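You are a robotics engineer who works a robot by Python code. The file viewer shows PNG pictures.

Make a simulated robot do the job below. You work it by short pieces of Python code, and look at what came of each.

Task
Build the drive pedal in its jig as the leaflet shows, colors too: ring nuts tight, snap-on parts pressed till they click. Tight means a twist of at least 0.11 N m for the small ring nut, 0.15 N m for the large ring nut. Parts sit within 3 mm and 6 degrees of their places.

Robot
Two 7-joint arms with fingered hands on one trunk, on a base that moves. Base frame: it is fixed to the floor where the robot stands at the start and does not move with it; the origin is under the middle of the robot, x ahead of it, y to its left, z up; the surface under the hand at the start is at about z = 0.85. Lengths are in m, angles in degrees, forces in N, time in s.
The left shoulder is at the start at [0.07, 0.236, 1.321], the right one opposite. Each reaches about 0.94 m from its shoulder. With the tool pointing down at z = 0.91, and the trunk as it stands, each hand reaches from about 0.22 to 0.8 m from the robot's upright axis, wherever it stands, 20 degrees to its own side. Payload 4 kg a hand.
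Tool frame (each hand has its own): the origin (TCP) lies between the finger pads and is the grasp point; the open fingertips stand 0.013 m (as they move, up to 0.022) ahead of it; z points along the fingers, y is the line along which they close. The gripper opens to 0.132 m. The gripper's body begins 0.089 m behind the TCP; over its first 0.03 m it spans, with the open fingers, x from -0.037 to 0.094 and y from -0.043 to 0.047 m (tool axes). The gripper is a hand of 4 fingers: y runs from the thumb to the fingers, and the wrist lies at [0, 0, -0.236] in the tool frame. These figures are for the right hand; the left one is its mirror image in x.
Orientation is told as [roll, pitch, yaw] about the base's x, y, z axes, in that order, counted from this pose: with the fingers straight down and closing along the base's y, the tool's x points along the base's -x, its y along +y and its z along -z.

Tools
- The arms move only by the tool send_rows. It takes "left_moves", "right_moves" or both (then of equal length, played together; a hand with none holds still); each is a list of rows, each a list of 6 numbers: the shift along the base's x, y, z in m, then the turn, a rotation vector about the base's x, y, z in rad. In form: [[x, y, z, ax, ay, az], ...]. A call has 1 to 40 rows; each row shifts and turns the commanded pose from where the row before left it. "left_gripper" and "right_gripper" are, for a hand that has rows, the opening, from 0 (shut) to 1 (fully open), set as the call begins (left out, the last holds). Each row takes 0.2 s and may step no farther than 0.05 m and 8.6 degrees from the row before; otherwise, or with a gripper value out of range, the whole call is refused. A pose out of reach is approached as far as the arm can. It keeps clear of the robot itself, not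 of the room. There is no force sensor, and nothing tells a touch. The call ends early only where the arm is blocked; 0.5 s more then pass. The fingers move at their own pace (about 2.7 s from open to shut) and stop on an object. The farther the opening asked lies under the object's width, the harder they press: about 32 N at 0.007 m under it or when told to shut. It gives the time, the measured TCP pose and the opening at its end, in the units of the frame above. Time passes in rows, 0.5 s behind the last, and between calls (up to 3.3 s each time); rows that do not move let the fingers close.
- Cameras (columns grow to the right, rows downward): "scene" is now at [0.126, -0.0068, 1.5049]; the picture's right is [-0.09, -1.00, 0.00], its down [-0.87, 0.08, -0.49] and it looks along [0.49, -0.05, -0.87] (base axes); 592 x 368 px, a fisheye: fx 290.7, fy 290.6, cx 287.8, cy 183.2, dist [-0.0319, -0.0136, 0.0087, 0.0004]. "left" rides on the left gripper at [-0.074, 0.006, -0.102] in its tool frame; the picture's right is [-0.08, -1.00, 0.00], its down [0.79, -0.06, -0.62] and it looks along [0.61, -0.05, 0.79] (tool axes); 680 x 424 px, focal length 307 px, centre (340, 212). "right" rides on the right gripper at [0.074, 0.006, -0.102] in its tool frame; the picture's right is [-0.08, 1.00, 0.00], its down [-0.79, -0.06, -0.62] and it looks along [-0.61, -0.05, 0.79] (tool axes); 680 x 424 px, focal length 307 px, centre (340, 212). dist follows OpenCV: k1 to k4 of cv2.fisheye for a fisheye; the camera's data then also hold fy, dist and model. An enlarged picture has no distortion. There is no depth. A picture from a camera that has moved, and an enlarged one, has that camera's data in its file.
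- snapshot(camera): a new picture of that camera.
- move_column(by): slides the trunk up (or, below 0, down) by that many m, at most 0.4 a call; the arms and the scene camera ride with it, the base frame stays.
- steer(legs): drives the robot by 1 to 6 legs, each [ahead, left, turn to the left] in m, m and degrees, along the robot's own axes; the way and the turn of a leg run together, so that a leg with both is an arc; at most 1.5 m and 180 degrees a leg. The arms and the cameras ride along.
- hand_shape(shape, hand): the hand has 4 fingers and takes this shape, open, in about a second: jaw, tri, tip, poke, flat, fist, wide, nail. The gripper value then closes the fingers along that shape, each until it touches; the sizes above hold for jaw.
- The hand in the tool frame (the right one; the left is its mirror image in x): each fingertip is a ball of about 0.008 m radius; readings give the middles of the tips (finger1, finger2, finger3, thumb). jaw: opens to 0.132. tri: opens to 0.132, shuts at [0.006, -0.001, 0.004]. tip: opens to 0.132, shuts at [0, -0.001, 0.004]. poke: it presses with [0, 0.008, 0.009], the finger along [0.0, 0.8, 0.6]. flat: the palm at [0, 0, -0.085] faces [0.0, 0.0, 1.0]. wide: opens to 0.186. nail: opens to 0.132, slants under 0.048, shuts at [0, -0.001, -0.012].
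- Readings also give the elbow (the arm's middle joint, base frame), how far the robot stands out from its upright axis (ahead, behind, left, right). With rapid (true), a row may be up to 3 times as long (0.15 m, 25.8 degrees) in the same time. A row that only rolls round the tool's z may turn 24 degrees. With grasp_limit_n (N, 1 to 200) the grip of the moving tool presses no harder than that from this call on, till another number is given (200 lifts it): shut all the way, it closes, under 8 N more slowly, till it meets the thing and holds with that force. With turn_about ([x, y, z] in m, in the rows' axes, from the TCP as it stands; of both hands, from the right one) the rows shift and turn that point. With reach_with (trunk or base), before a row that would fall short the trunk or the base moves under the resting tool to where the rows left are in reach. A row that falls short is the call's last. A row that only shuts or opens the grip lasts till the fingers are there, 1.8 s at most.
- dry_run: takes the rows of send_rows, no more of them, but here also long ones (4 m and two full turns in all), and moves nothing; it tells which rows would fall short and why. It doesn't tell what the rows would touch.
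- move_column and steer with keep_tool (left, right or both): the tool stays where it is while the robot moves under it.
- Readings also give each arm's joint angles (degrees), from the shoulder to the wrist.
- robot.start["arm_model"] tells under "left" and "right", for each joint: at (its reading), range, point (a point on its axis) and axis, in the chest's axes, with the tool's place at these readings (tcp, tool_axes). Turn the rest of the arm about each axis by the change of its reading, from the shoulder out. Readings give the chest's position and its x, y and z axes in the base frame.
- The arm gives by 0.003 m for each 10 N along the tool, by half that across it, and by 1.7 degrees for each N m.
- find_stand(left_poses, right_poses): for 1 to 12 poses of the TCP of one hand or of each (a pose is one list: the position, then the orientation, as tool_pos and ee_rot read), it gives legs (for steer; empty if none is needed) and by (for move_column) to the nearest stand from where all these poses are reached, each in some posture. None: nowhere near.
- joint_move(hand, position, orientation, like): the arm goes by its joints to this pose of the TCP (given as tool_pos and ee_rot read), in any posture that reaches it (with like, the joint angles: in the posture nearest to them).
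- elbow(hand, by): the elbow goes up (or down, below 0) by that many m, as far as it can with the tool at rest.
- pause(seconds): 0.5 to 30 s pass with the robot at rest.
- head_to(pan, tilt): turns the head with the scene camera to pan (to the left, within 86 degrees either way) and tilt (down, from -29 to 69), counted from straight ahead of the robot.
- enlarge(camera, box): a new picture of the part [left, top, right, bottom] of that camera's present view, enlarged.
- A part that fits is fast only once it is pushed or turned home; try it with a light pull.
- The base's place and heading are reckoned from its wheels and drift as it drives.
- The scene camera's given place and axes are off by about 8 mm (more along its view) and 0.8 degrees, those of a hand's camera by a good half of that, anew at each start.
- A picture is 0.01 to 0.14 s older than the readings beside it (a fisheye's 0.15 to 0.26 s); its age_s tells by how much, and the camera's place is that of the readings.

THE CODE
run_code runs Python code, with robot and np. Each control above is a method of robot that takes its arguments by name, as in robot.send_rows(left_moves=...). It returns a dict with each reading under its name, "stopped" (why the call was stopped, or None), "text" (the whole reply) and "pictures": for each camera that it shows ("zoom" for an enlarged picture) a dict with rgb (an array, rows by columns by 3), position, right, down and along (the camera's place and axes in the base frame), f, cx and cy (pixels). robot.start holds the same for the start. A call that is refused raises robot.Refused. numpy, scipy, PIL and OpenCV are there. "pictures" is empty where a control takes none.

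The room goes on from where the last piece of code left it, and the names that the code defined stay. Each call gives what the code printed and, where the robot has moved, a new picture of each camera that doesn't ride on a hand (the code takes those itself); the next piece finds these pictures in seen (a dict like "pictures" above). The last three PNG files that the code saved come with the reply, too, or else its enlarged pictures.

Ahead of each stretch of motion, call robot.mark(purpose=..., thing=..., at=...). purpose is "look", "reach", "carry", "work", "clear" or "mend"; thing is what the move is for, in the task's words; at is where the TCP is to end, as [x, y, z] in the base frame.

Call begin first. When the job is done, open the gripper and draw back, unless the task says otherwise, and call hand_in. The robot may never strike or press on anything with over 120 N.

Request:
begin()

```text
The code runs in /workdir/runs/start0.
time: 0.0
left_tool_pos: [0.4863, 0.2186, 1.111]
left_ee_rot: [0.0, 0.2, 0.0]
left_grip_width: 0.1315
left_shape: jaw
left_fingertips: [[-0.0235, 0.0736, 0.0048], [-0.0002, 0.0738, 0.005], [0.0224, 0.0732, 0.0051], [0.0001, -0.0758, 0.0046]]
left_joint angles: [117.9, 43.3, -107.8, 113.4, -83.7, 19.0, -112.0]
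left_elbow: [0.3158, 0.4489, 1.4407]
right_tool_pos: [0.4945, -0.2743, 1.1695]
right_ee_rot: [0.0, 0.0, 0.0]
right_grip_width: 0.1321
right_shape: jaw
right_fingertips: [[0.023, 0.0741, 0.0054], [0.0006, 0.0736, 0.0053], [-0.0231, 0.074, 0.0045], [0.0002, -0.075, 0.0041]]
right_joint angles: [-36.0, 139.8, 44.1, 111.1, -70.5, 33.6, 60.4]
right_elbow: [0.2524, -0.4448, 1.532]
trunk travel left (down, up): [-0.8, 0.14]
robot x, y, heading: [-0.0015, -0.004, -0.1]
stands out: [0.586, 0.288, 0.527, 0.526]
chest position: [0.004, 0.0002, 1.3216]
chest axes: [[1.0, 0.0, -0.0034], [0.0, 1.0, 0.0001], [0.0034, -0.0001, 1.0]]
head pan, tilt: [-5.4, 60.5]
at 0 s; pictures: scene
```

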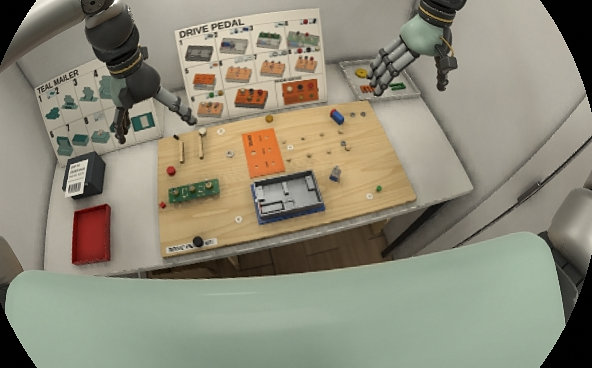

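```python
from PIL import Image
import json
print(robot.start.keys())
for k,v in robot.start.items():
    if k not in('pictures','text'): print(k,v)
p=robot.start['pictures']['scene']; print({k:v for k,v in p.items() if k!='rgb'})
def save(p,name): Image.fromarray(p['rgb']).save(name)
r=robot.enlarge(camera='scene',box=[170,0,340,125]); z=r['pictures']['zoom']; save(z,'z1.png'); print(z['rgb'].shape,{k:v for k,v in z.items() if k!='rgb'})
r=robot.enlarge(camera='scene',box=[145,100,295,260]); z=r['pictures']['zoom']; save(z,'z2.png')
r=robot.enlarge(camera='scene',box=[270,90,425,230]); z=r['pictures']['zoom']; save(z,'z3.png')
```

```text
dict_keys(['stopped', 'text', 'time', 'left_tool_pos', 'left_ee_rot', 'left_grip_width', 'left_shape', 'left_fingertips', 'left_joint angles', 'left_elbow', 'right_tool_pos', 'right_ee_rot', 'right_grip_width', 'right_shape', 'right_fingertips', 'right_joint angles', 'right_elbow', 'trunk travel left (down, up)', 'robot x, y, heading', 'stands out', 'chest position', 'chest axes', 'head pan, tilt', 'pictures', 'arm_model'])
stopped None
time 0.0
left_tool_pos [0.4863, 0.2186, 1.111]
left_ee_rot [0.0, 0.2, 0.0]
left_grip_width 0.1315
left_shape jaw
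left_fingertips [[-0.0235, 0.0736, 0.0048], [-0.0002, 0.0738, 0.005], [0.0224, 0.0732, 0.0051], [0.0001, -0.0758, 0.0046]]
left_joint angles [117.9, 43.3, -107.8, 113.4, -83.7, 19.0, -112.0]
left_elbow [0.3158, 0.4489, 1.4407]
right_tool_pos [0.4945, -0.2743, 1.1695]
right_ee_rot [0.0, 0.0, 0.0]
right_grip_width 0.1321
right_shape jaw
right_fingertips [[0.023, 0.0741, 0.0054], [0.0006, 0.0736, 0.0053], [-0.0231, 0.074, 0.0045], [0.0002, -0.075, 0.0041]]
right_joint angles [-36.0, 139.8, 44.1, 111.1, -70.5, 33.6, 60.4]
right_elbow [0.2524, -0.4448, 1.532]
trunk travel left (down, up) [-0.8, 0.14]
robot x, y, heading [-0.0015, -0.004, -0.1]
stands out [0.586, 0.288, 0.527, 0.526]
chest position [0.004, 0.0002, 1.3216]
chest axes [[1.0, 0.0, -0.0034], [0.0, 1.0, 0.0001], [0.0034, -0.0001, 1.0]]
head pan, tilt [-5.4, 60.5]
arm_model {'left': {'at': [117.94, 43.34, -107.81, 113.4, -83.72, 18.96, -112.04], 'range': [[-66.0, 170.0], [-23.0, 147.0], [-147.0, 147.0], [2.0, 144.0], [-84.0, 84.0], [-115.0, 115.0], [-172.0, 172.0]], 'point': [[0.0655, 0.1623, 0.0005], [0.0655, 0.2356, 0.0005], [0.1323, 0.3071, 0.0362], [0.3109, 0.4523, 0.1208], [0.4523, 0.209, 0.1029], [0.4763, 0.2186, 0.0288], [0.4766, 0.2186, -0.0262]], 'axis': [[0.0, -1.0, 0.0001], [-0.4715, 0.0001, 0.8818], [-0.6413, -0.6864, -0.3429], [0.2638, 0.2224, -0.9386], [-0.8747, -0.355, -0.3299], [-0.3753, 0.9269, -0.0023], [-0.0058, 0.0002, 1.0]], 'slides': [False, False, False, False, False, False, False], 'tcp': [0.4777, 0.2186, -0.2075], 'tool_axes': [[-1.0, -0.0001, -0.0058], [-0.0001, 1.0, -0.0002], [0.0058, -0.0002, -1.0]]}, 'right': {'at': [-36.01, 139.76, 44.07, 111.05, -70.48, 33.58, 60.37], 'range': [[-66.0, 170.0], [-23.0, 147.0], [-147.0, 147.0], [2.0, 144.0], [-84.0, 84.0], [-115.0, 115.0], [-172.0, 172.0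]], 'point': [[0.0655, -0.1622, 0.0005], [0.0655, -0.2354, 0.0005], [0.112, -0.3027, 0.065], [0.2472, -0.4431, 0.2138], [0.446, -0.2522, 0.1543], [0.4841, -0.2737, 0.0892], [0.4844, -0.2738, 0.0342]], 'axis': [[0.0, -1.0, 0.0001], [-0.8109, 0.0, 0.5851], [0.4467, -0.6459, 0.6191], [-0.2924, 0.5485, 0.7833], [0.7206, -0.4121, 0.5576], [0.4949, 0.869, 0.0027], [0.0061, -0.0003, -1.0]], 'slides': [False, False, False, False, False, False, False], 'tcp': [0.4855, -0.2738, -0.1472], 'tool_axes': [[-1.0, 0.0005, -0.0061], [0.0005, 1.0, -0.0003], [0.0061, -0.0003, -1.0]]}}
{'position': array([ 0.126 , -0.0068,  1.5049]), 'right': array([-9.400e-02, -9.956e-01,  3.000e-04]), 'down': array([-0.8683,  0.0819, -0.4892]), 'along': array([ 0.4871, -0.0462, -0.8721]), 'f': 290.7, 'cx': 287.8, 'cy': 183.2, 'fy': 290.6, 'dist': array([-0.0319, -0.0136,  0.0087,  0.0004]), 'model': 'fisheye', 'age_s': 0.21}
(592, 592, 3) {'position': array([ 0.126 , -0.0068,  1.5049]), 'right': array([-9.400e-02, -9.956e-01,  3.000e-04]), 'down': array([-0.8683,  0.0819, -0.4892]), 'along': array([ 0.4871, -0.0462, -0.8721]), 'f': 804.7, 'cx': 418.5, 'cy': 703.6, 'age_s': 0.21}
at 0 s; pictures: z1.png, z2.png, z3.png
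```

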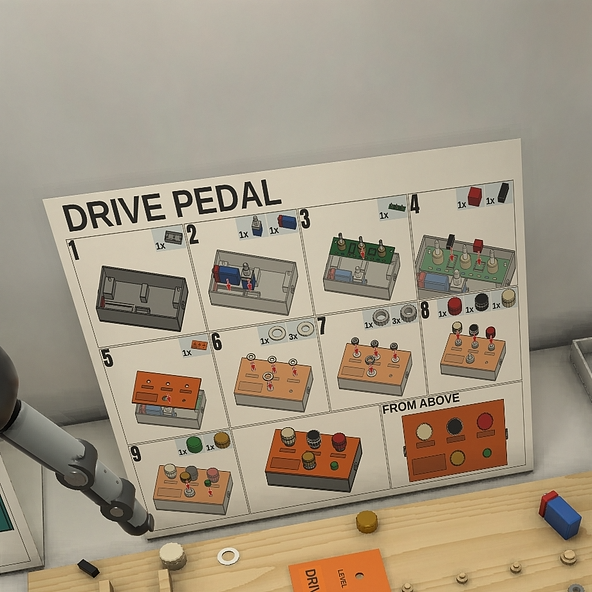

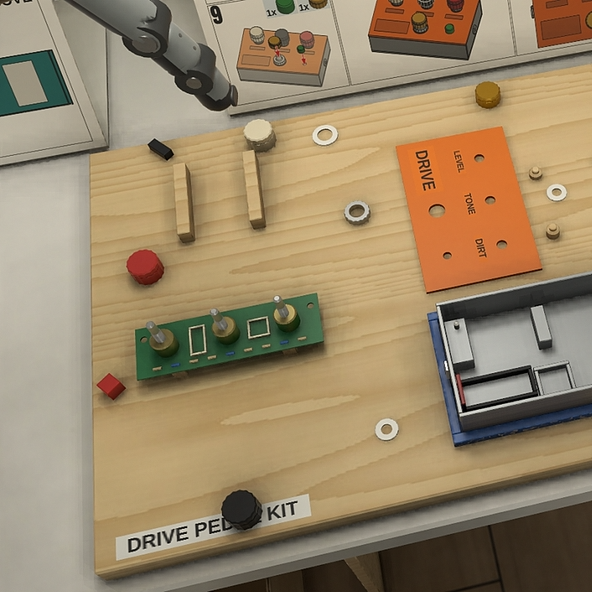

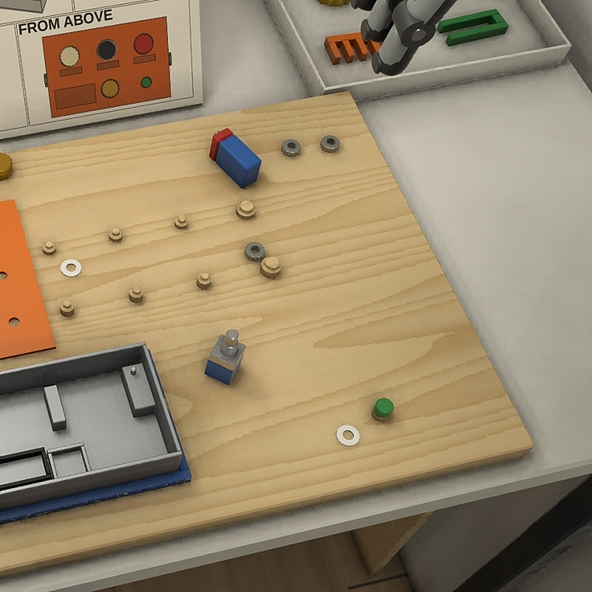

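```python
def zoom(box,name,cam='scene'):
    r=robot.enlarge(camera=cam,box=box); z=r['pictures']['zoom']; save(z,name); return z
def up(z,name,s=2):
    im=Image.fromarray(z['rgb']); im.resize((im.width*s,im.height*s),Image.LANCZOS).save(name)
up(zoom([178,15,258,95],'z1.png'),'z1.png')
up(zoom([248,5,328,85],'z2.png'),'z2.png')
up(zoom([186,55,266,125],'z3.png'),'z3.png')
```

```text
at 0 s; pictures: z1.png, z2.png, z3.png
```

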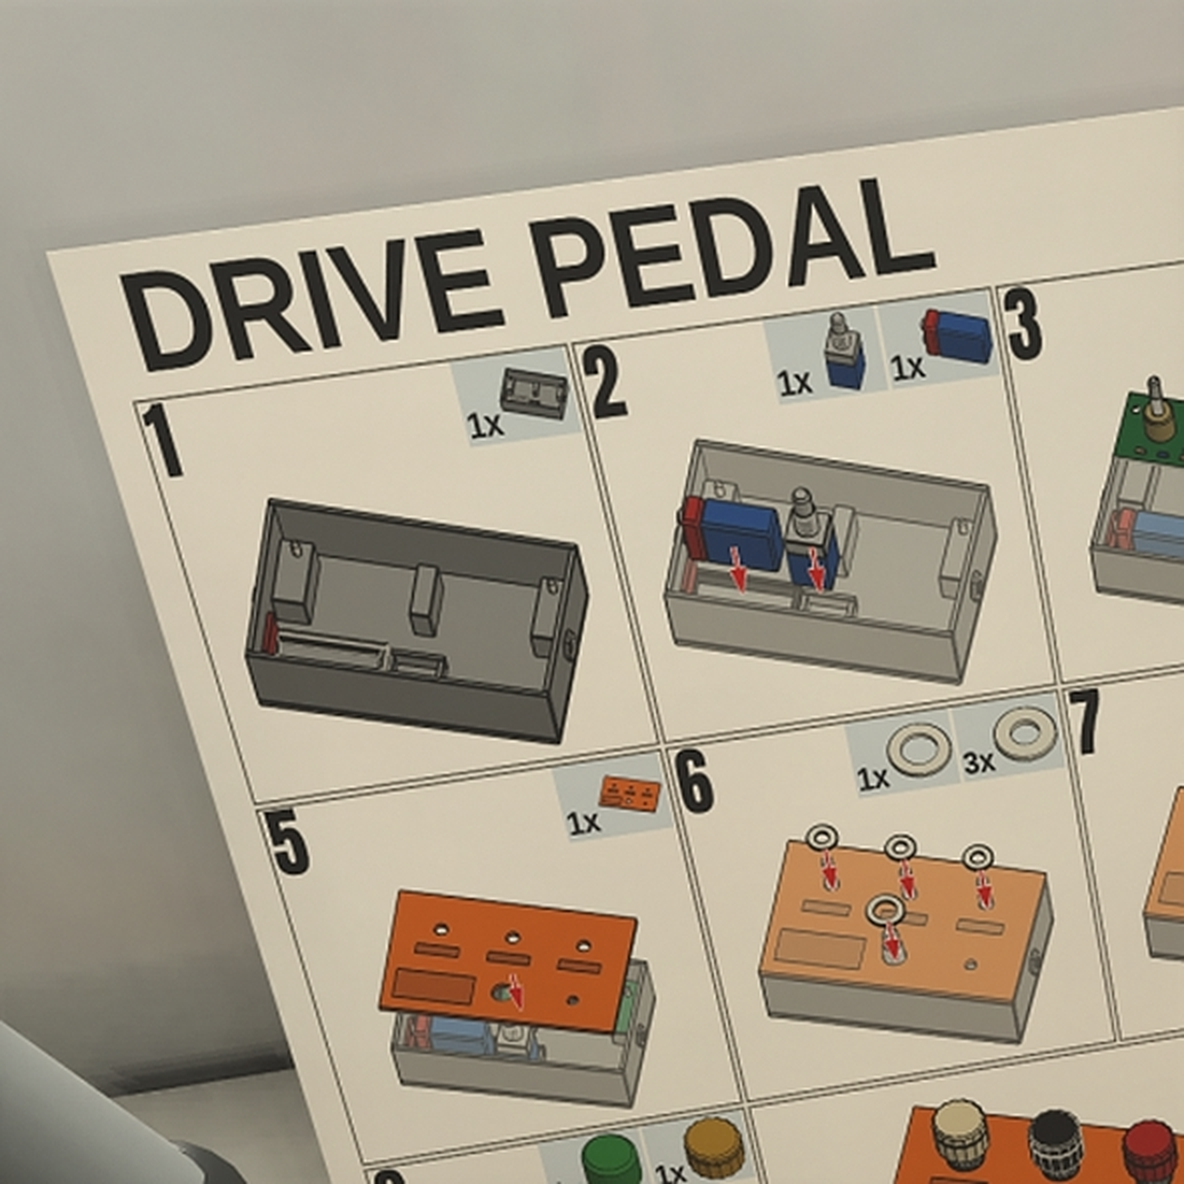

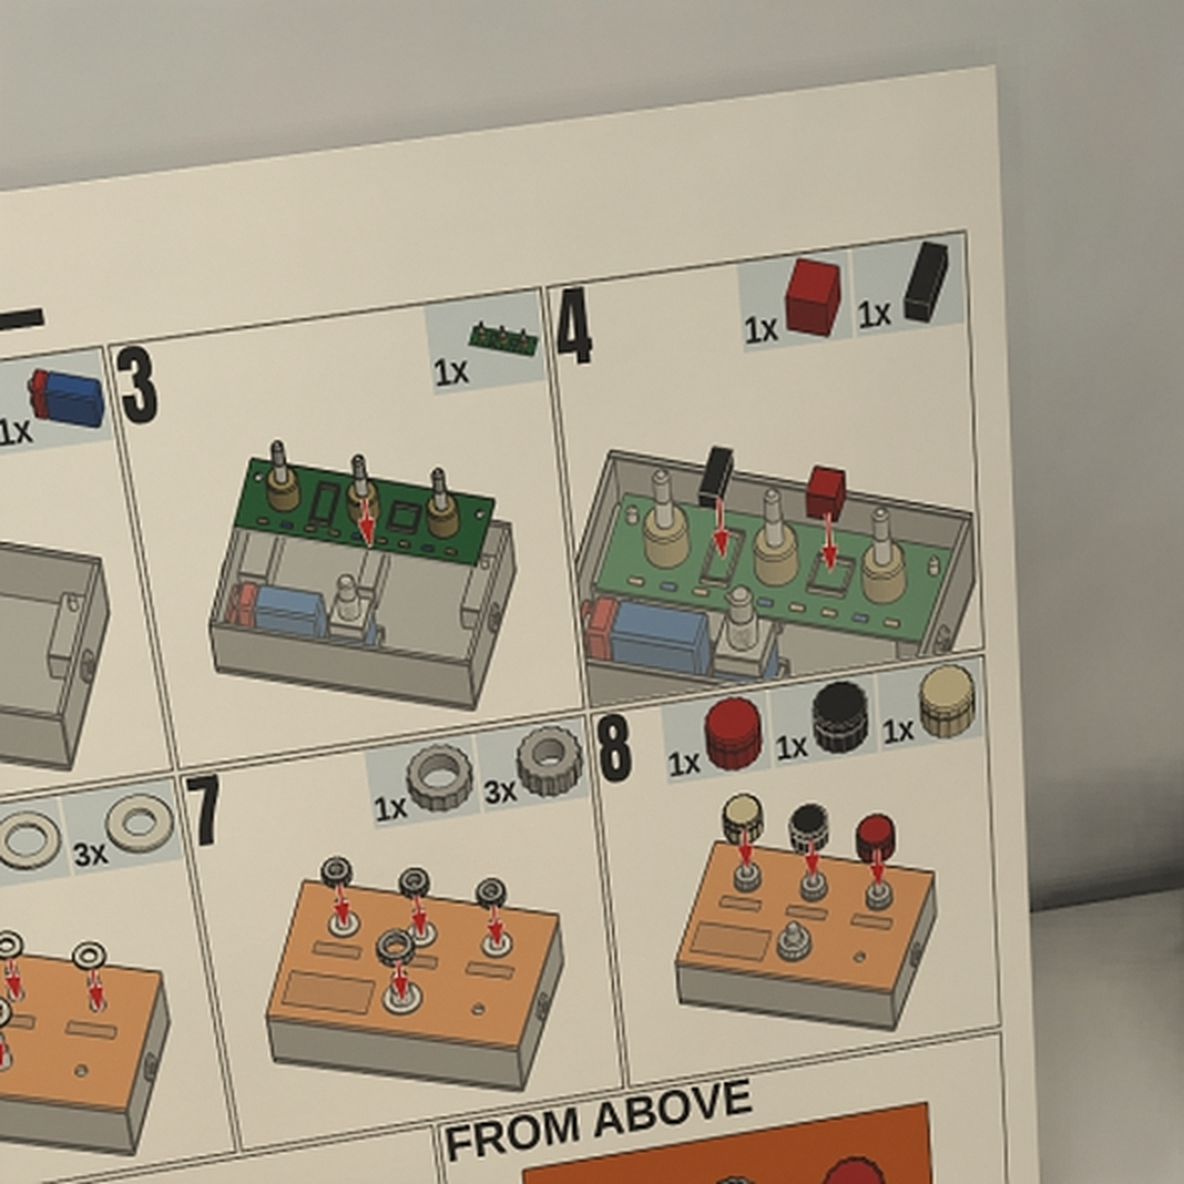

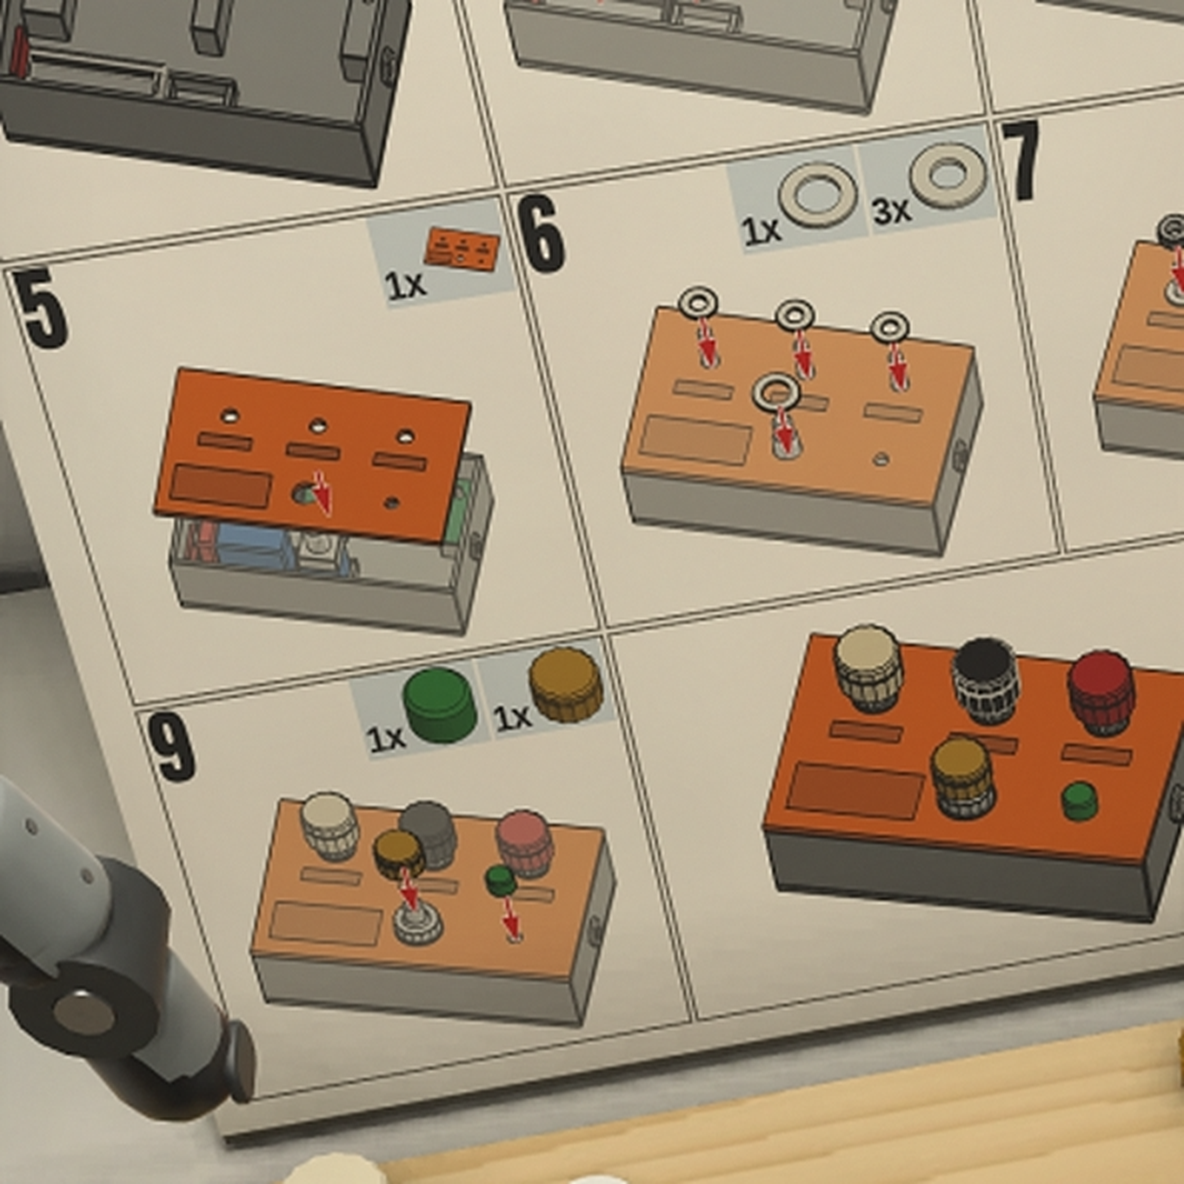

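```python
L0=robot.snapshot(camera='left')['pictures']['left']; R0=robot.snapshot(camera='right')['pictures']['right']
up(L0,'l.png');up(R0,'r.png')
print({k:v for k,v in L0.items() if k!='rgb'});print({k:v for k,v in R0.items() if k!='rgb'})
zb=zoom([243,155,343,235],'z3.png'); up(zb,'z3.png')
```

```text
{'position': array([0.5603, 0.2247, 1.2103]), 'right': array([ 0.0776, -0.997 ,  0.001 ]), 'down': array([-0.7843, -0.0605,  0.6173]), 'along': array([-0.6154, -0.0486, -0.7867]), 'f': 307.3, 'cx': 340.0, 'cy': 212.0, 'age_s': 0.064}
{'position': array([ 0.4199, -0.2682,  1.27  ]), 'right': array([ 0.0778,  0.997 , -0.0013]), 'down': array([ 0.7852, -0.0605,  0.6163]), 'along': array([ 0.6144, -0.049 , -0.7875]), 'f': 307.3, 'cx': 340.0, 'cy': 212.0, 'age_s': 0.063}
at 0 s; pictures: l.png, r.png, z3.png
```

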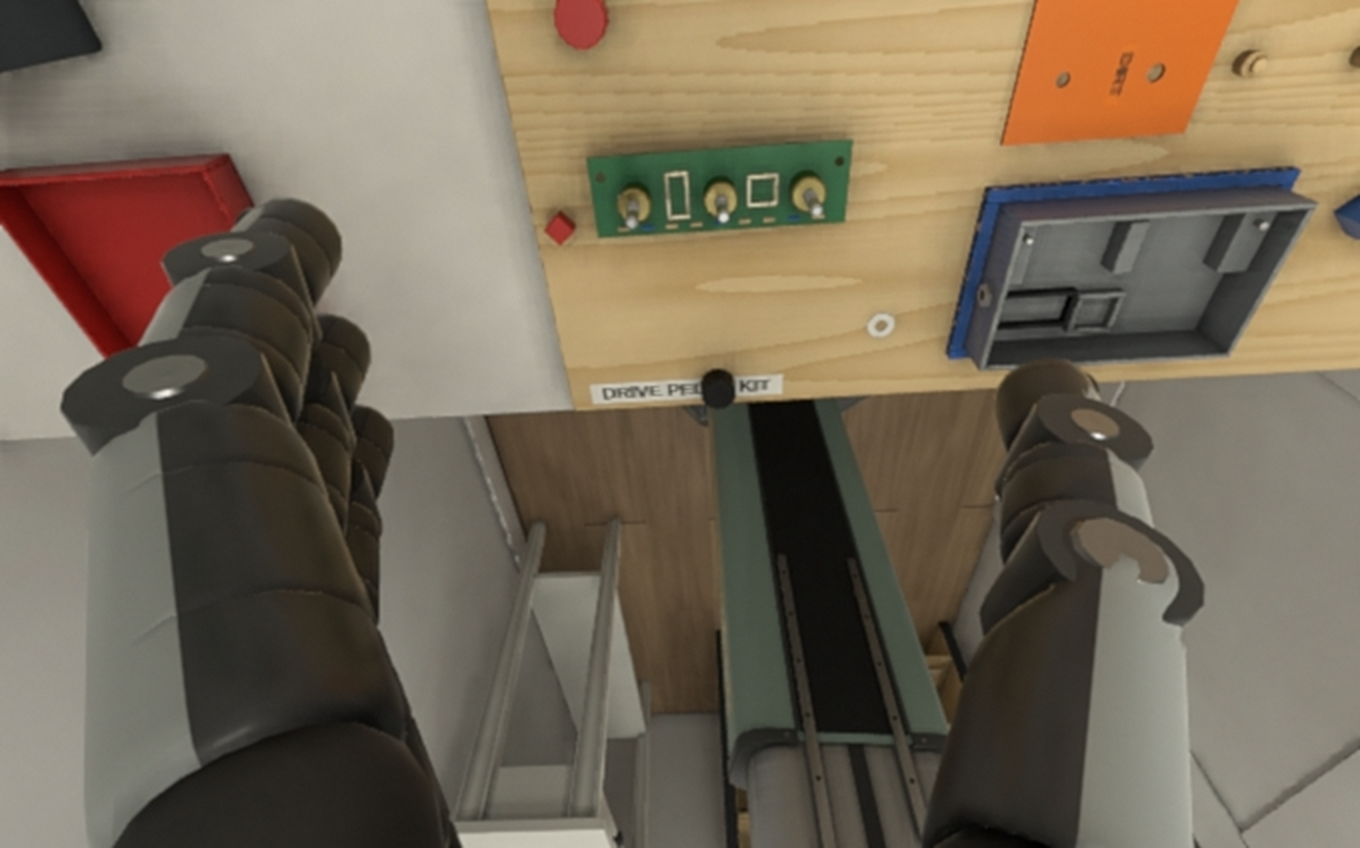

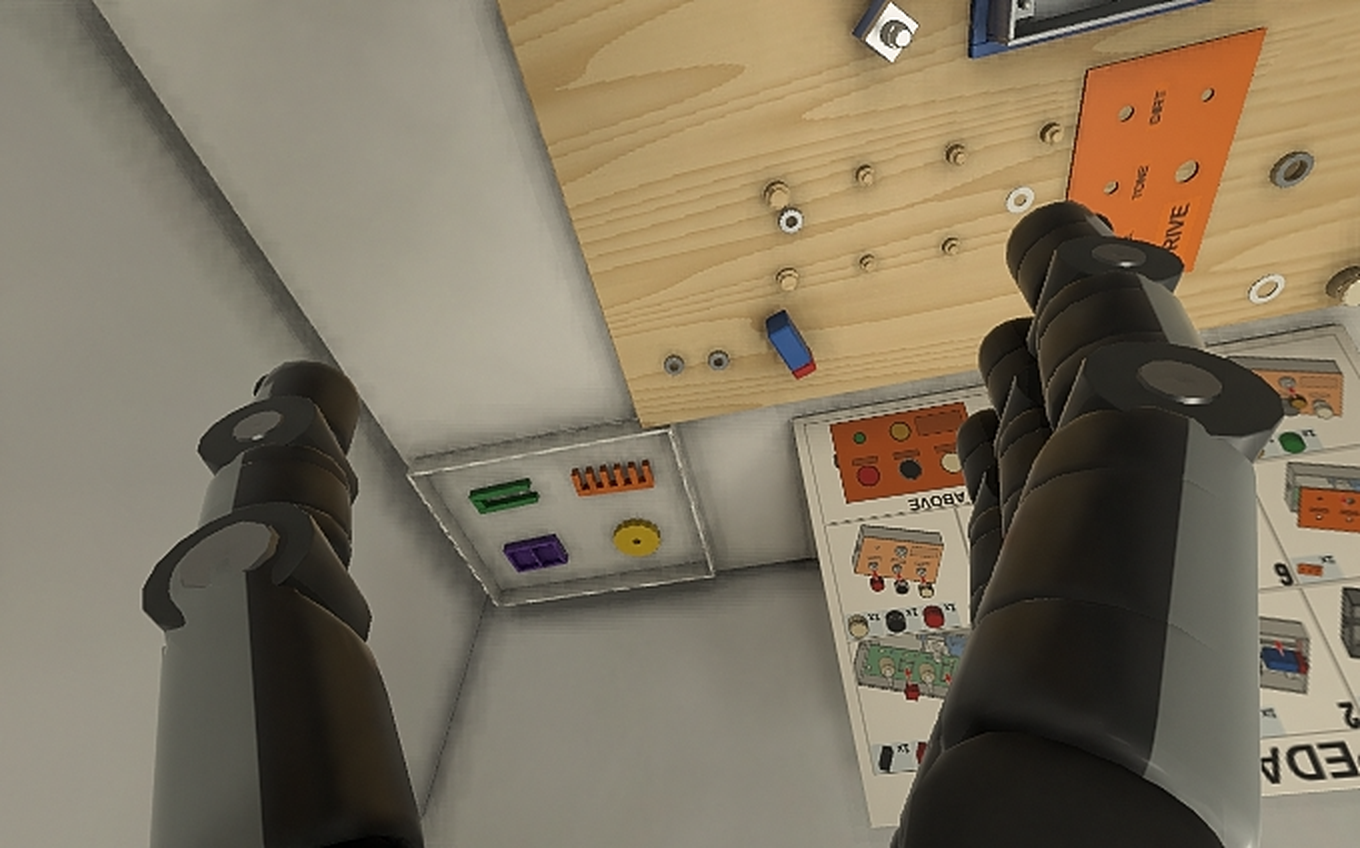

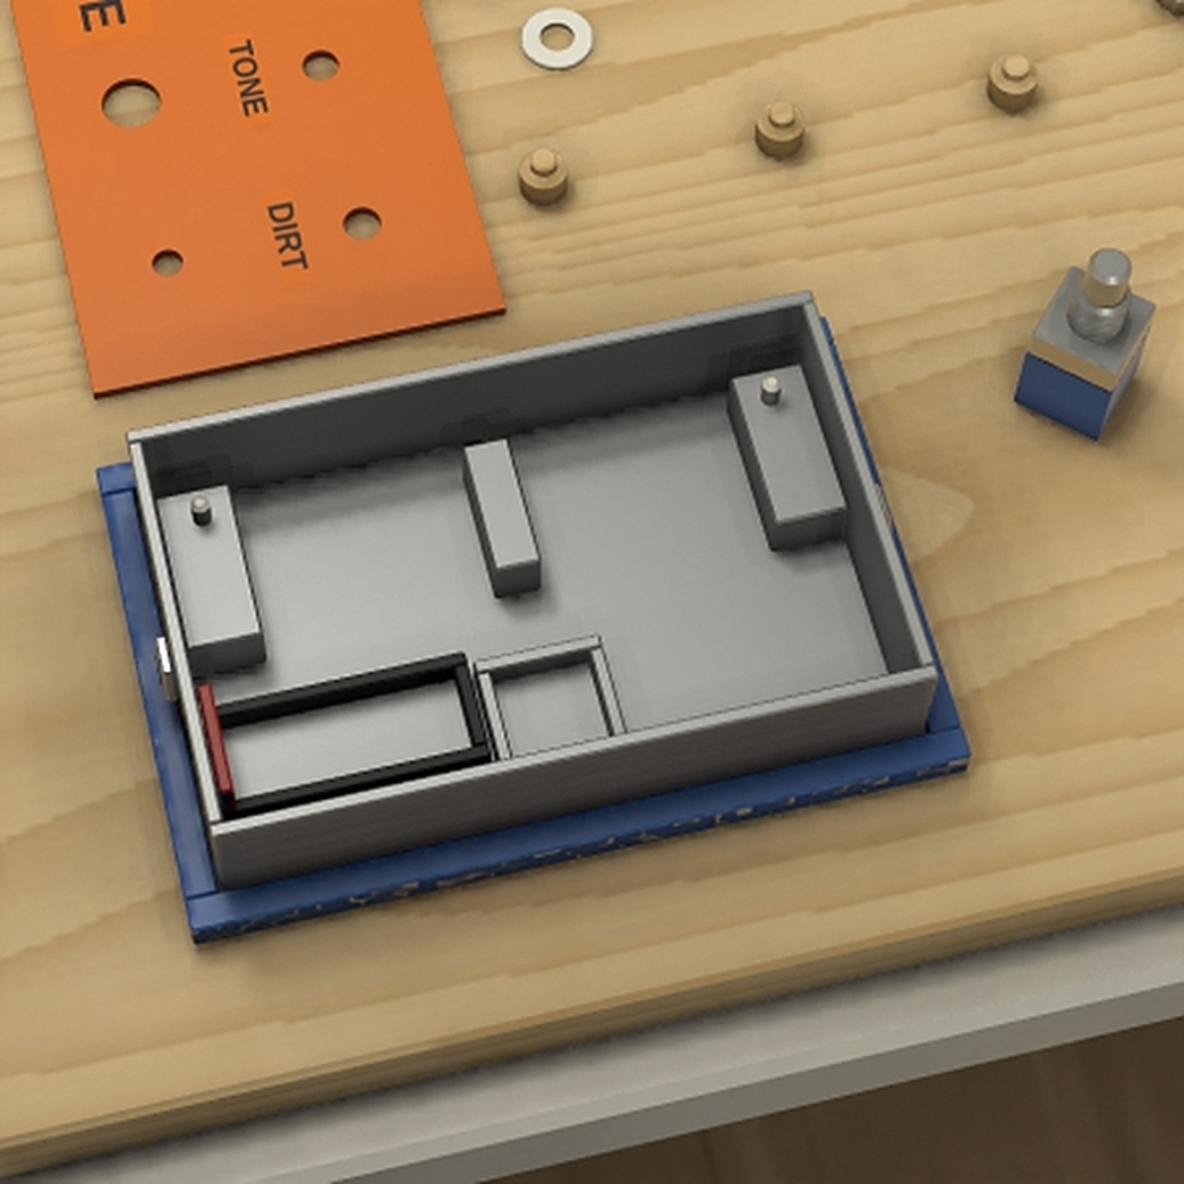

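```python
import cv2, pickle, os
from scipy.spatial.transform import Rotation as Rot
np.set_printoptions(precision=4,suppress=True,linewidth=160)
def Rcam(p):
    R=np.stack([p['right'],p['down'],p['along']],1).astype(float)
    u,s,vt=np.linalg.svd(R); return u@vt
def proj(p,X):
    X=np.atleast_2d(np.array(X,float)); c=(X-p['position'])@Rcam(p)
    if p.get('model')=='fisheye':
        r=np.hypot(c[:,0],c[:,1]); th=np.arctan2(r,c[:,2]); k=p['dist']
        td=th*(1+k[0]*th**2+k[1]*th**4+k[2]*th**6+k[3]*th**8)
        return np.stack([p['cx']+p['f']*td*c[:,0]/r,p['cy']+p['fy']*td*c[:,1]/r],1)
    return np.stack([p['cx']+p['f']*c[:,0]/c[:,2],p['cy']+p['f']*c[:,1]/c[:,2]],1)
def ray(p,u,v):
    d=Rcam(p)@np.array([(u-p['cx'])/p['f'],(v-p['cy'])/p['f'],1.0]); return d/np.linalg.norm(d)
def onz(p,u,v,z):
    d=ray(p,u,v); return p['position']+d*(z-p['position'][2])/d[2]
def tiles(cam,box,step=90,size=98):
    out=[]
    x0,y0,x1,y1=box
    xs=np.linspace(x0,x1-size,max(1,int(np.ceil((x1-x0-size)/step))+1)); ys=np.linspace(y0,y1-size,max(1,int(np.ceil((y1-y0-size)/step))+1))
    for y in ys:
        for x in xs:
            out.append(robot.enlarge(camera=cam,box=[int(x),int(y),int(x)+size,int(y)+size])['pictures']['zoom'])
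    return out
def topview(ps,z,xr,yr,res=0.0005):
    xs=np.arange(xr[1],xr[0],-res); ys=np.arange(yr[1],yr[0],-res)
    Y,X=np.meshgrid(ys,xs); P=np.stack([X.ravel(),Y.ravel(),np.full(X.size,z)],1)
    img=np.zeros(X.shape+(3,),np.uint8); best=np.zeros(X.shape)
    for p in ps:
        uv=proj(p,P).astype(np.float32).reshape(X.shape+(2,)); h,w=p['rgb'].shape[:2]
        m=np.minimum(np.minimum(uv[...,0],w-uv[...,0]),np.minimum(uv[...,1],h-uv[...,1]))
        im=cv2.remap(np.ascontiguousarray(p['rgb']),uv[...,0]-0.5,uv[...,1]-0.5,cv2.INTER_CUBIC)
        k=m>best; img[k]=im[k]; best[k]=m[k]
    return img
def grid(img,xr,yr,res,step=0.05):
    img=img.copy()
    for x in np.arange(np.ceil(xr[0]/step)*step,xr[1],step):
        v=int(round((xr[1]-x)/res)); cv2.line(img,(0,v),(12,v),(255,0,255),1); cv2.putText(img,'%.3f'%x,(14,v+4),0,0.4,(255,0,255),1)
        for y in np.arange(np.ceil(yr[0]/step)*step,yr[1],step):
            u=int(round((yr[1]-y)/res)); cv2.drawMarker(img,(u,v),(255,0,255),cv2.MARKER_CROSS,5,1)
    for y in np.arange(np.ceil(yr[0]/step)*step,yr[1],step):
        u=int(round((yr[1]-y)/res)); cv2.putText(img,'%.3f'%y,(u-18,12),0,0.4,(255,0,255),1)
    return img
S0=tiles('scene',[145,90,425,265],step=70)
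print(len(S0),[ (round(s['f']),s['rgb'].shape) for s in S0])
xr=(0.27,0.72); yr=(-0.40,0.36)
Image.fromarray(grid(topview(S0,0.85,xr,yr),xr,yr,0.0005)).save('top.png')
```

```text
12 [(1445, (592, 592, 3)), (1636, (592, 592, 3)), (1647, (592, 592, 3)), (1468, (592, 592, 3)), (1506, (592, 592, 3)), (1684, (592, 592, 3)), (1691, (592, 592, 3)), (1528, (592, 592, 3)), (1466, (592, 592, 3)), (1658, (592, 592, 3)), (1666, (592, 592, 3)), (1490, (592, 592, 3))]
at 0 s; pictures: top.png
```

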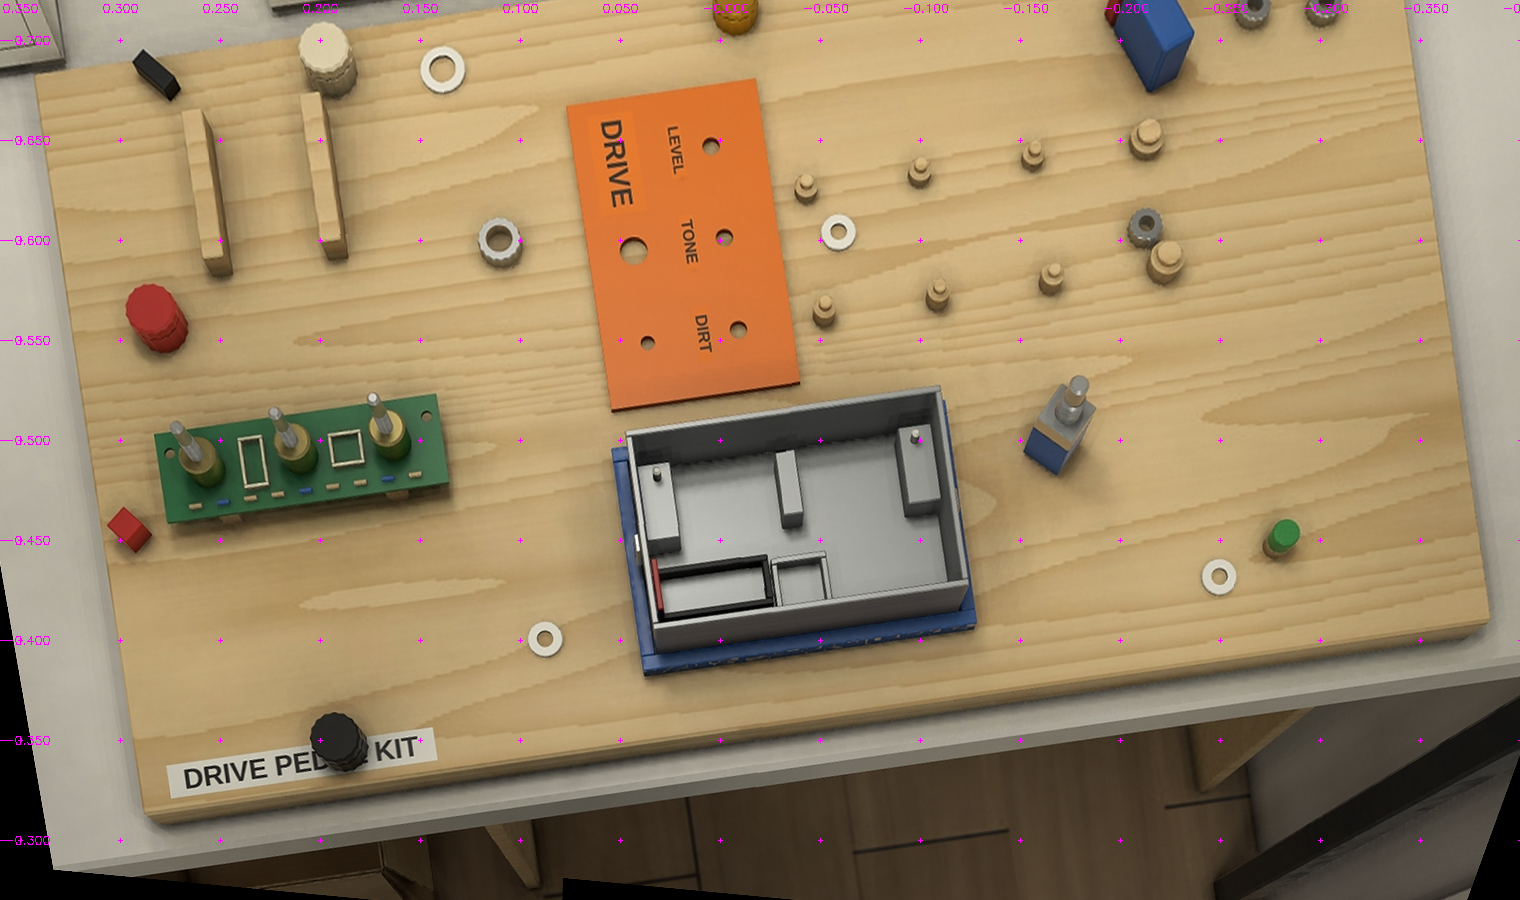

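```python
z=robot.enlarge(camera='left',box=[280,60,390,170])['pictures']['zoom']; print(z['rgb'].shape,{k:v for k,v in z.items() if k!='rgb'})
LT0=tiles('left',[240,0,680,220],step=85,size=110)
RT0=tiles('right',[250,0,680,220],step=85,size=110)
print(len(LT0),len(RT0))
xr=(0.27,0.77); yr=(-0.40,0.36)
Image.fromarray(grid(topview(LT0,0.85,xr,yr),xr,yr,0.0005)).save('topL.png')
Image.fromarray(grid(topview(RT0,0.85,xr,yr),xr,yr,0.0005)).save('topR.png')
Image.fromarray(grid(topview(S0,0.85,xr,yr),xr,yr,0.0005)).save('top.png')
```

```text
(424, 680, 3) {'position': array([0.5603, 0.2247, 1.2103]), 'right': array([ 0.0776, -0.997 ,  0.001 ]), 'down': array([-0.7843, -0.0605,  0.6173]), 'along': array([-0.6154, -0.0486, -0.7867]), 'f': 1184.4, 'cx': 359.3, 'cy': 585.9, 'age_s': 0.064}
15 15
at 0 s; pictures: topL.png, topR.png, top.png
```

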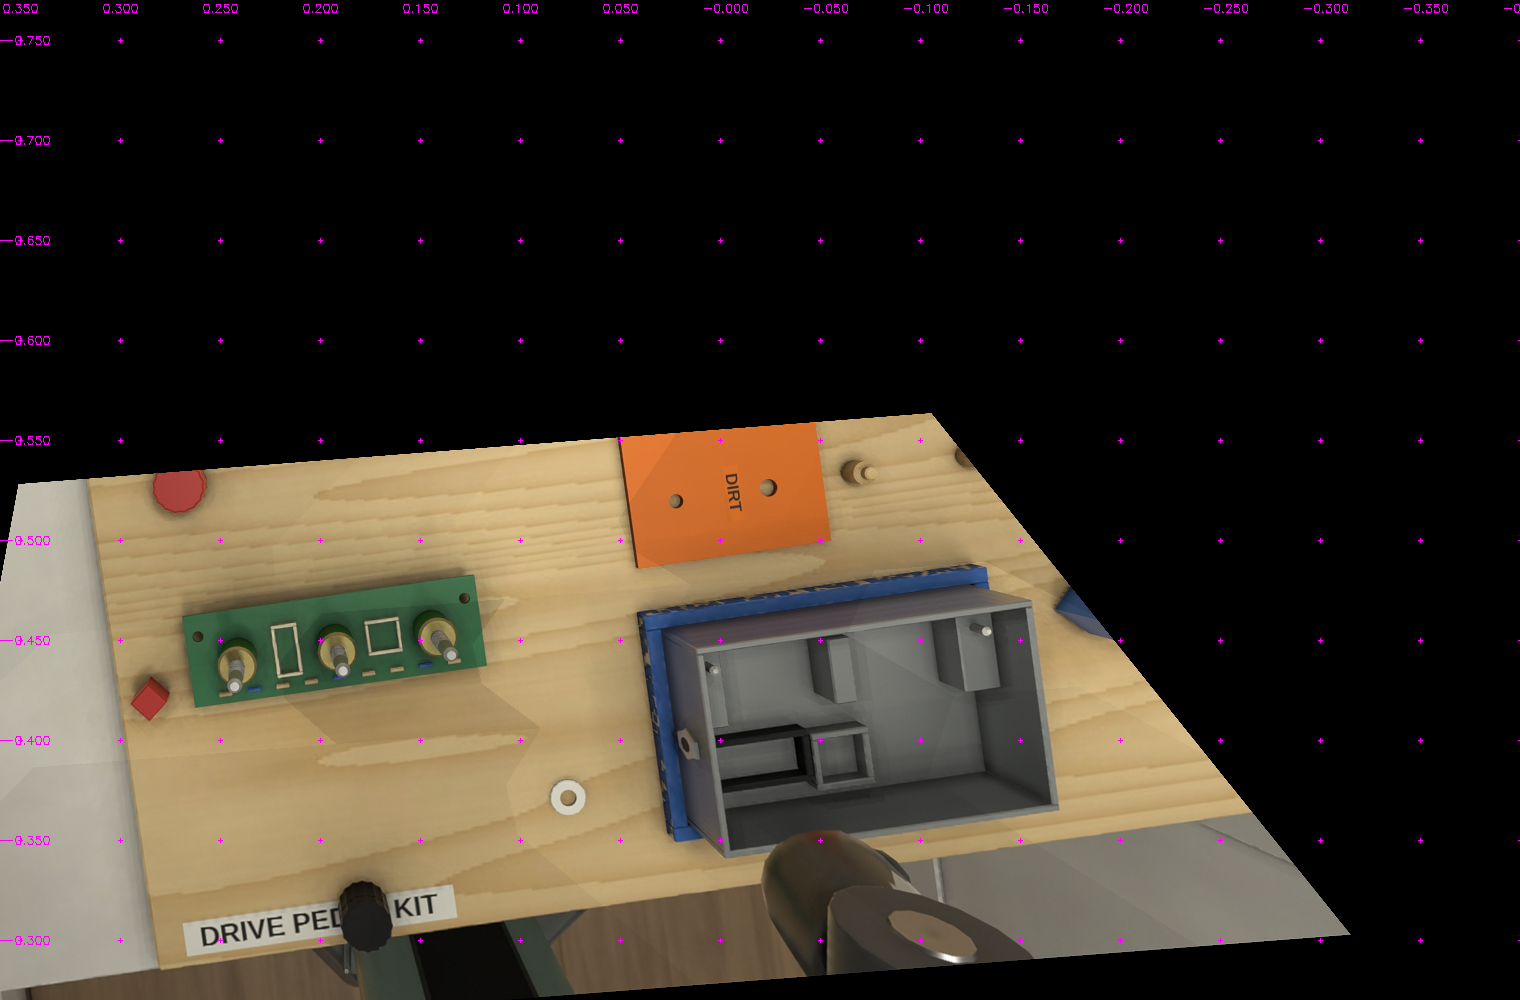

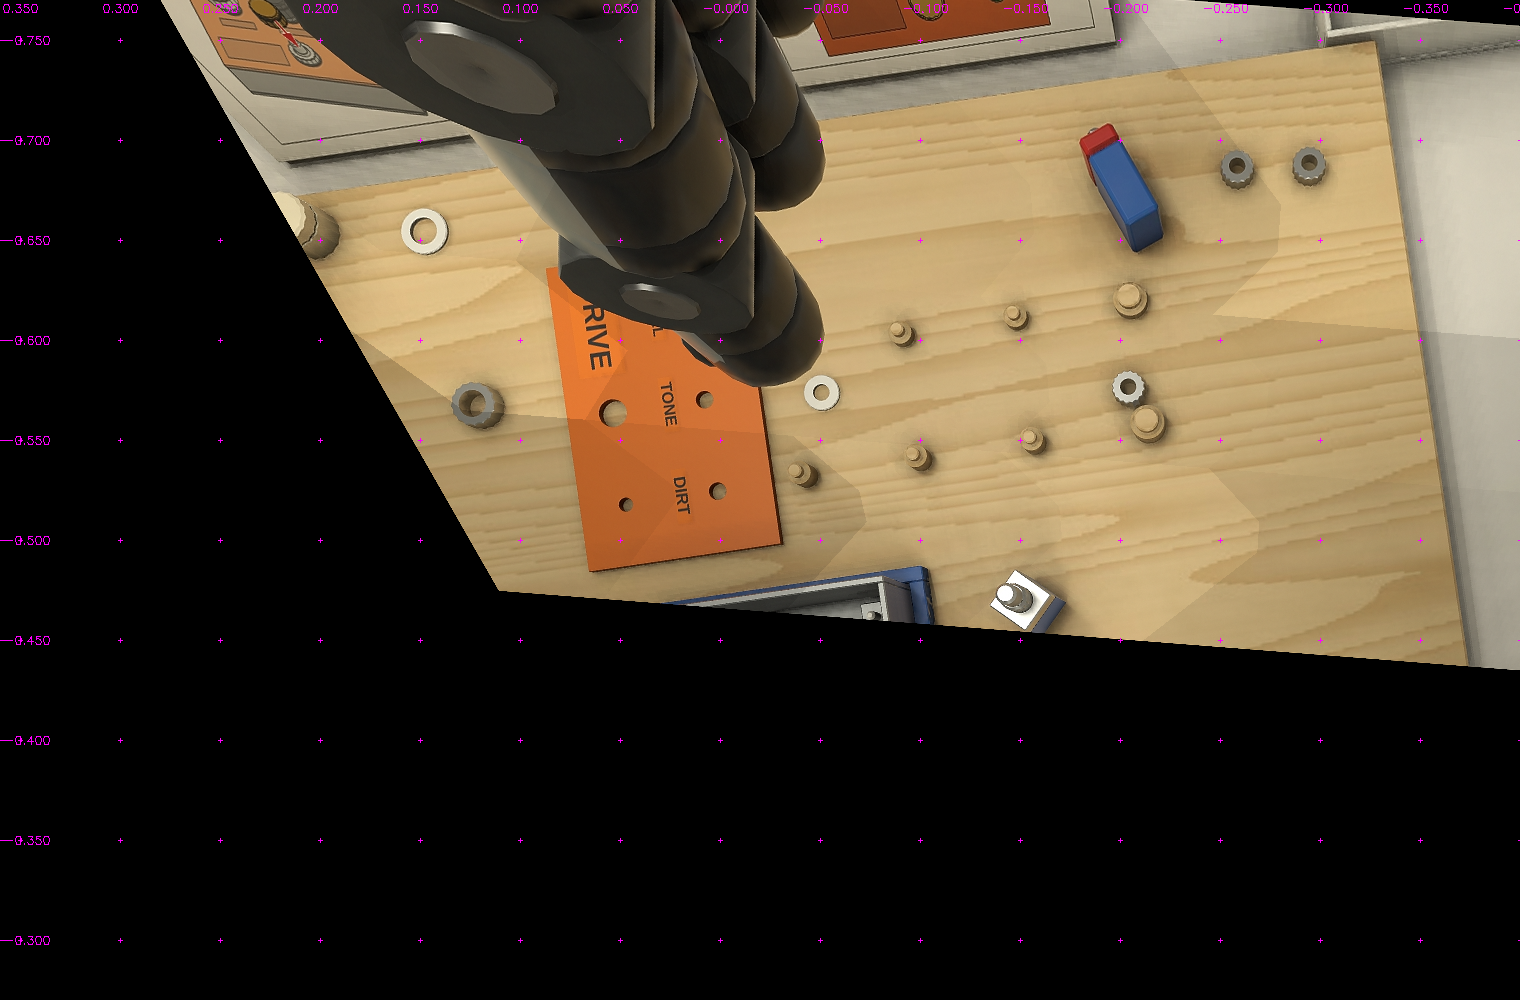

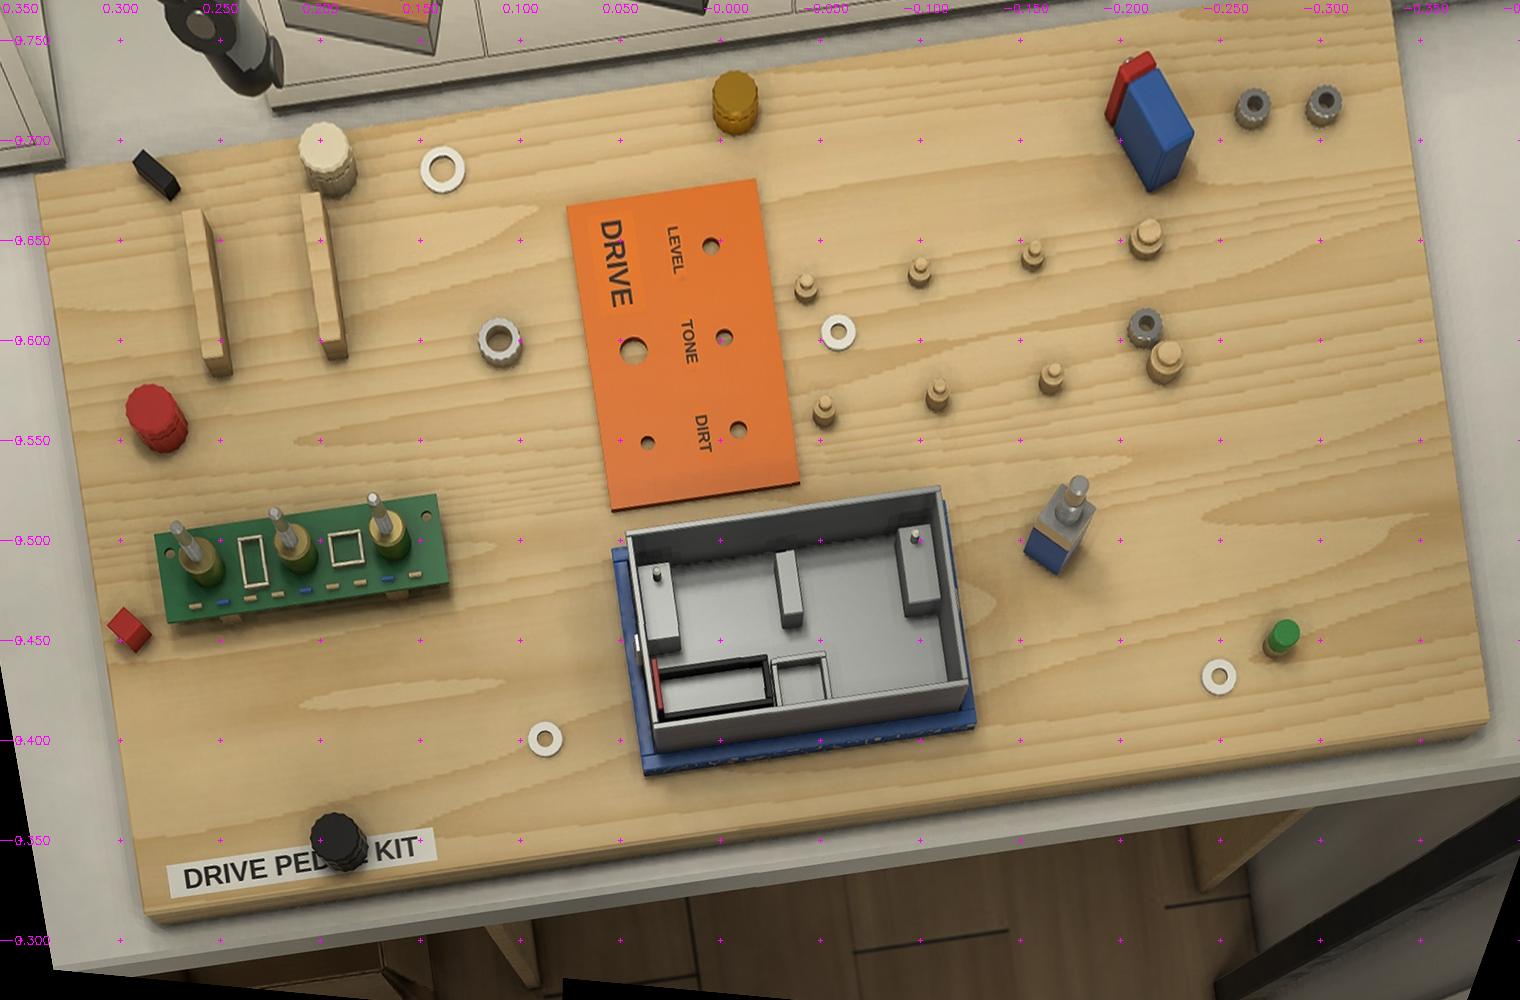

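```python
def look(cam,X,size,base=None):
    p=base or robot.snapshot(camera=cam)['pictures'][cam]
    u,v=proj(p,X)[0]; h,w=p['rgb'].shape[:2]
    a=(w/h if cam!='scene' else 1.0)
    b=[u-size*a/2,v-size/2,u+size*a/2,v+size/2]
    if b[0]<0: b[2]-=b[0]; b[0]=0
    if b[1]<0: b[3]-=b[1]; b[1]=0
    if b[2]>w: b[0]-=b[2]-w; b[2]=w
    if b[3]>h: b[1]-=b[3]-h; b[3]=h
    return robot.enlarge(camera=cam,box=[int(round(x)) for x in b])['pictures']['zoom']
def sheet(ps,name,cols=3,s=1):
    ims=[Image.fromarray(p['rgb'] if isinstance(p,dict) else p) for p in ps]
    ims=[i.resize((int(i.width*s),int(i.height*s)),Image.LANCZOS) for i in ims]
    w=max(i.width for i in ims);h=max(i.height for i in ims); rows=(len(ims)+cols-1)//cols
    S=Image.new('RGB',(w*cols,h*rows))
    for k,i in enumerate(ims): S.paste(i,((k%cols)*w,(k//cols)*h))
    S.save(name)
sc=robot.start['pictures']['scene']
pts=[(0.51,-0.17),(0.71,-0.215),(0.45,-0.28),(0.72,-0.008),(0.495,0.25),(0.50,0.17)]
sheet([look('scene',(x,y,0.85),36,sc) for x,y in pts],'a.png',3,0.9)
pts=[(0.455,0.295),(0.683,0.28),(0.60,0.11),(0.60,-0.215),(0.69,0.195),(0.56,0.28)]
sheet([look('scene',(x,y,0.85),30,sc) for x,y in pts],'b.png',3,0.9)
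```

```text
at 0 s; pictures: a.png, b.png
```

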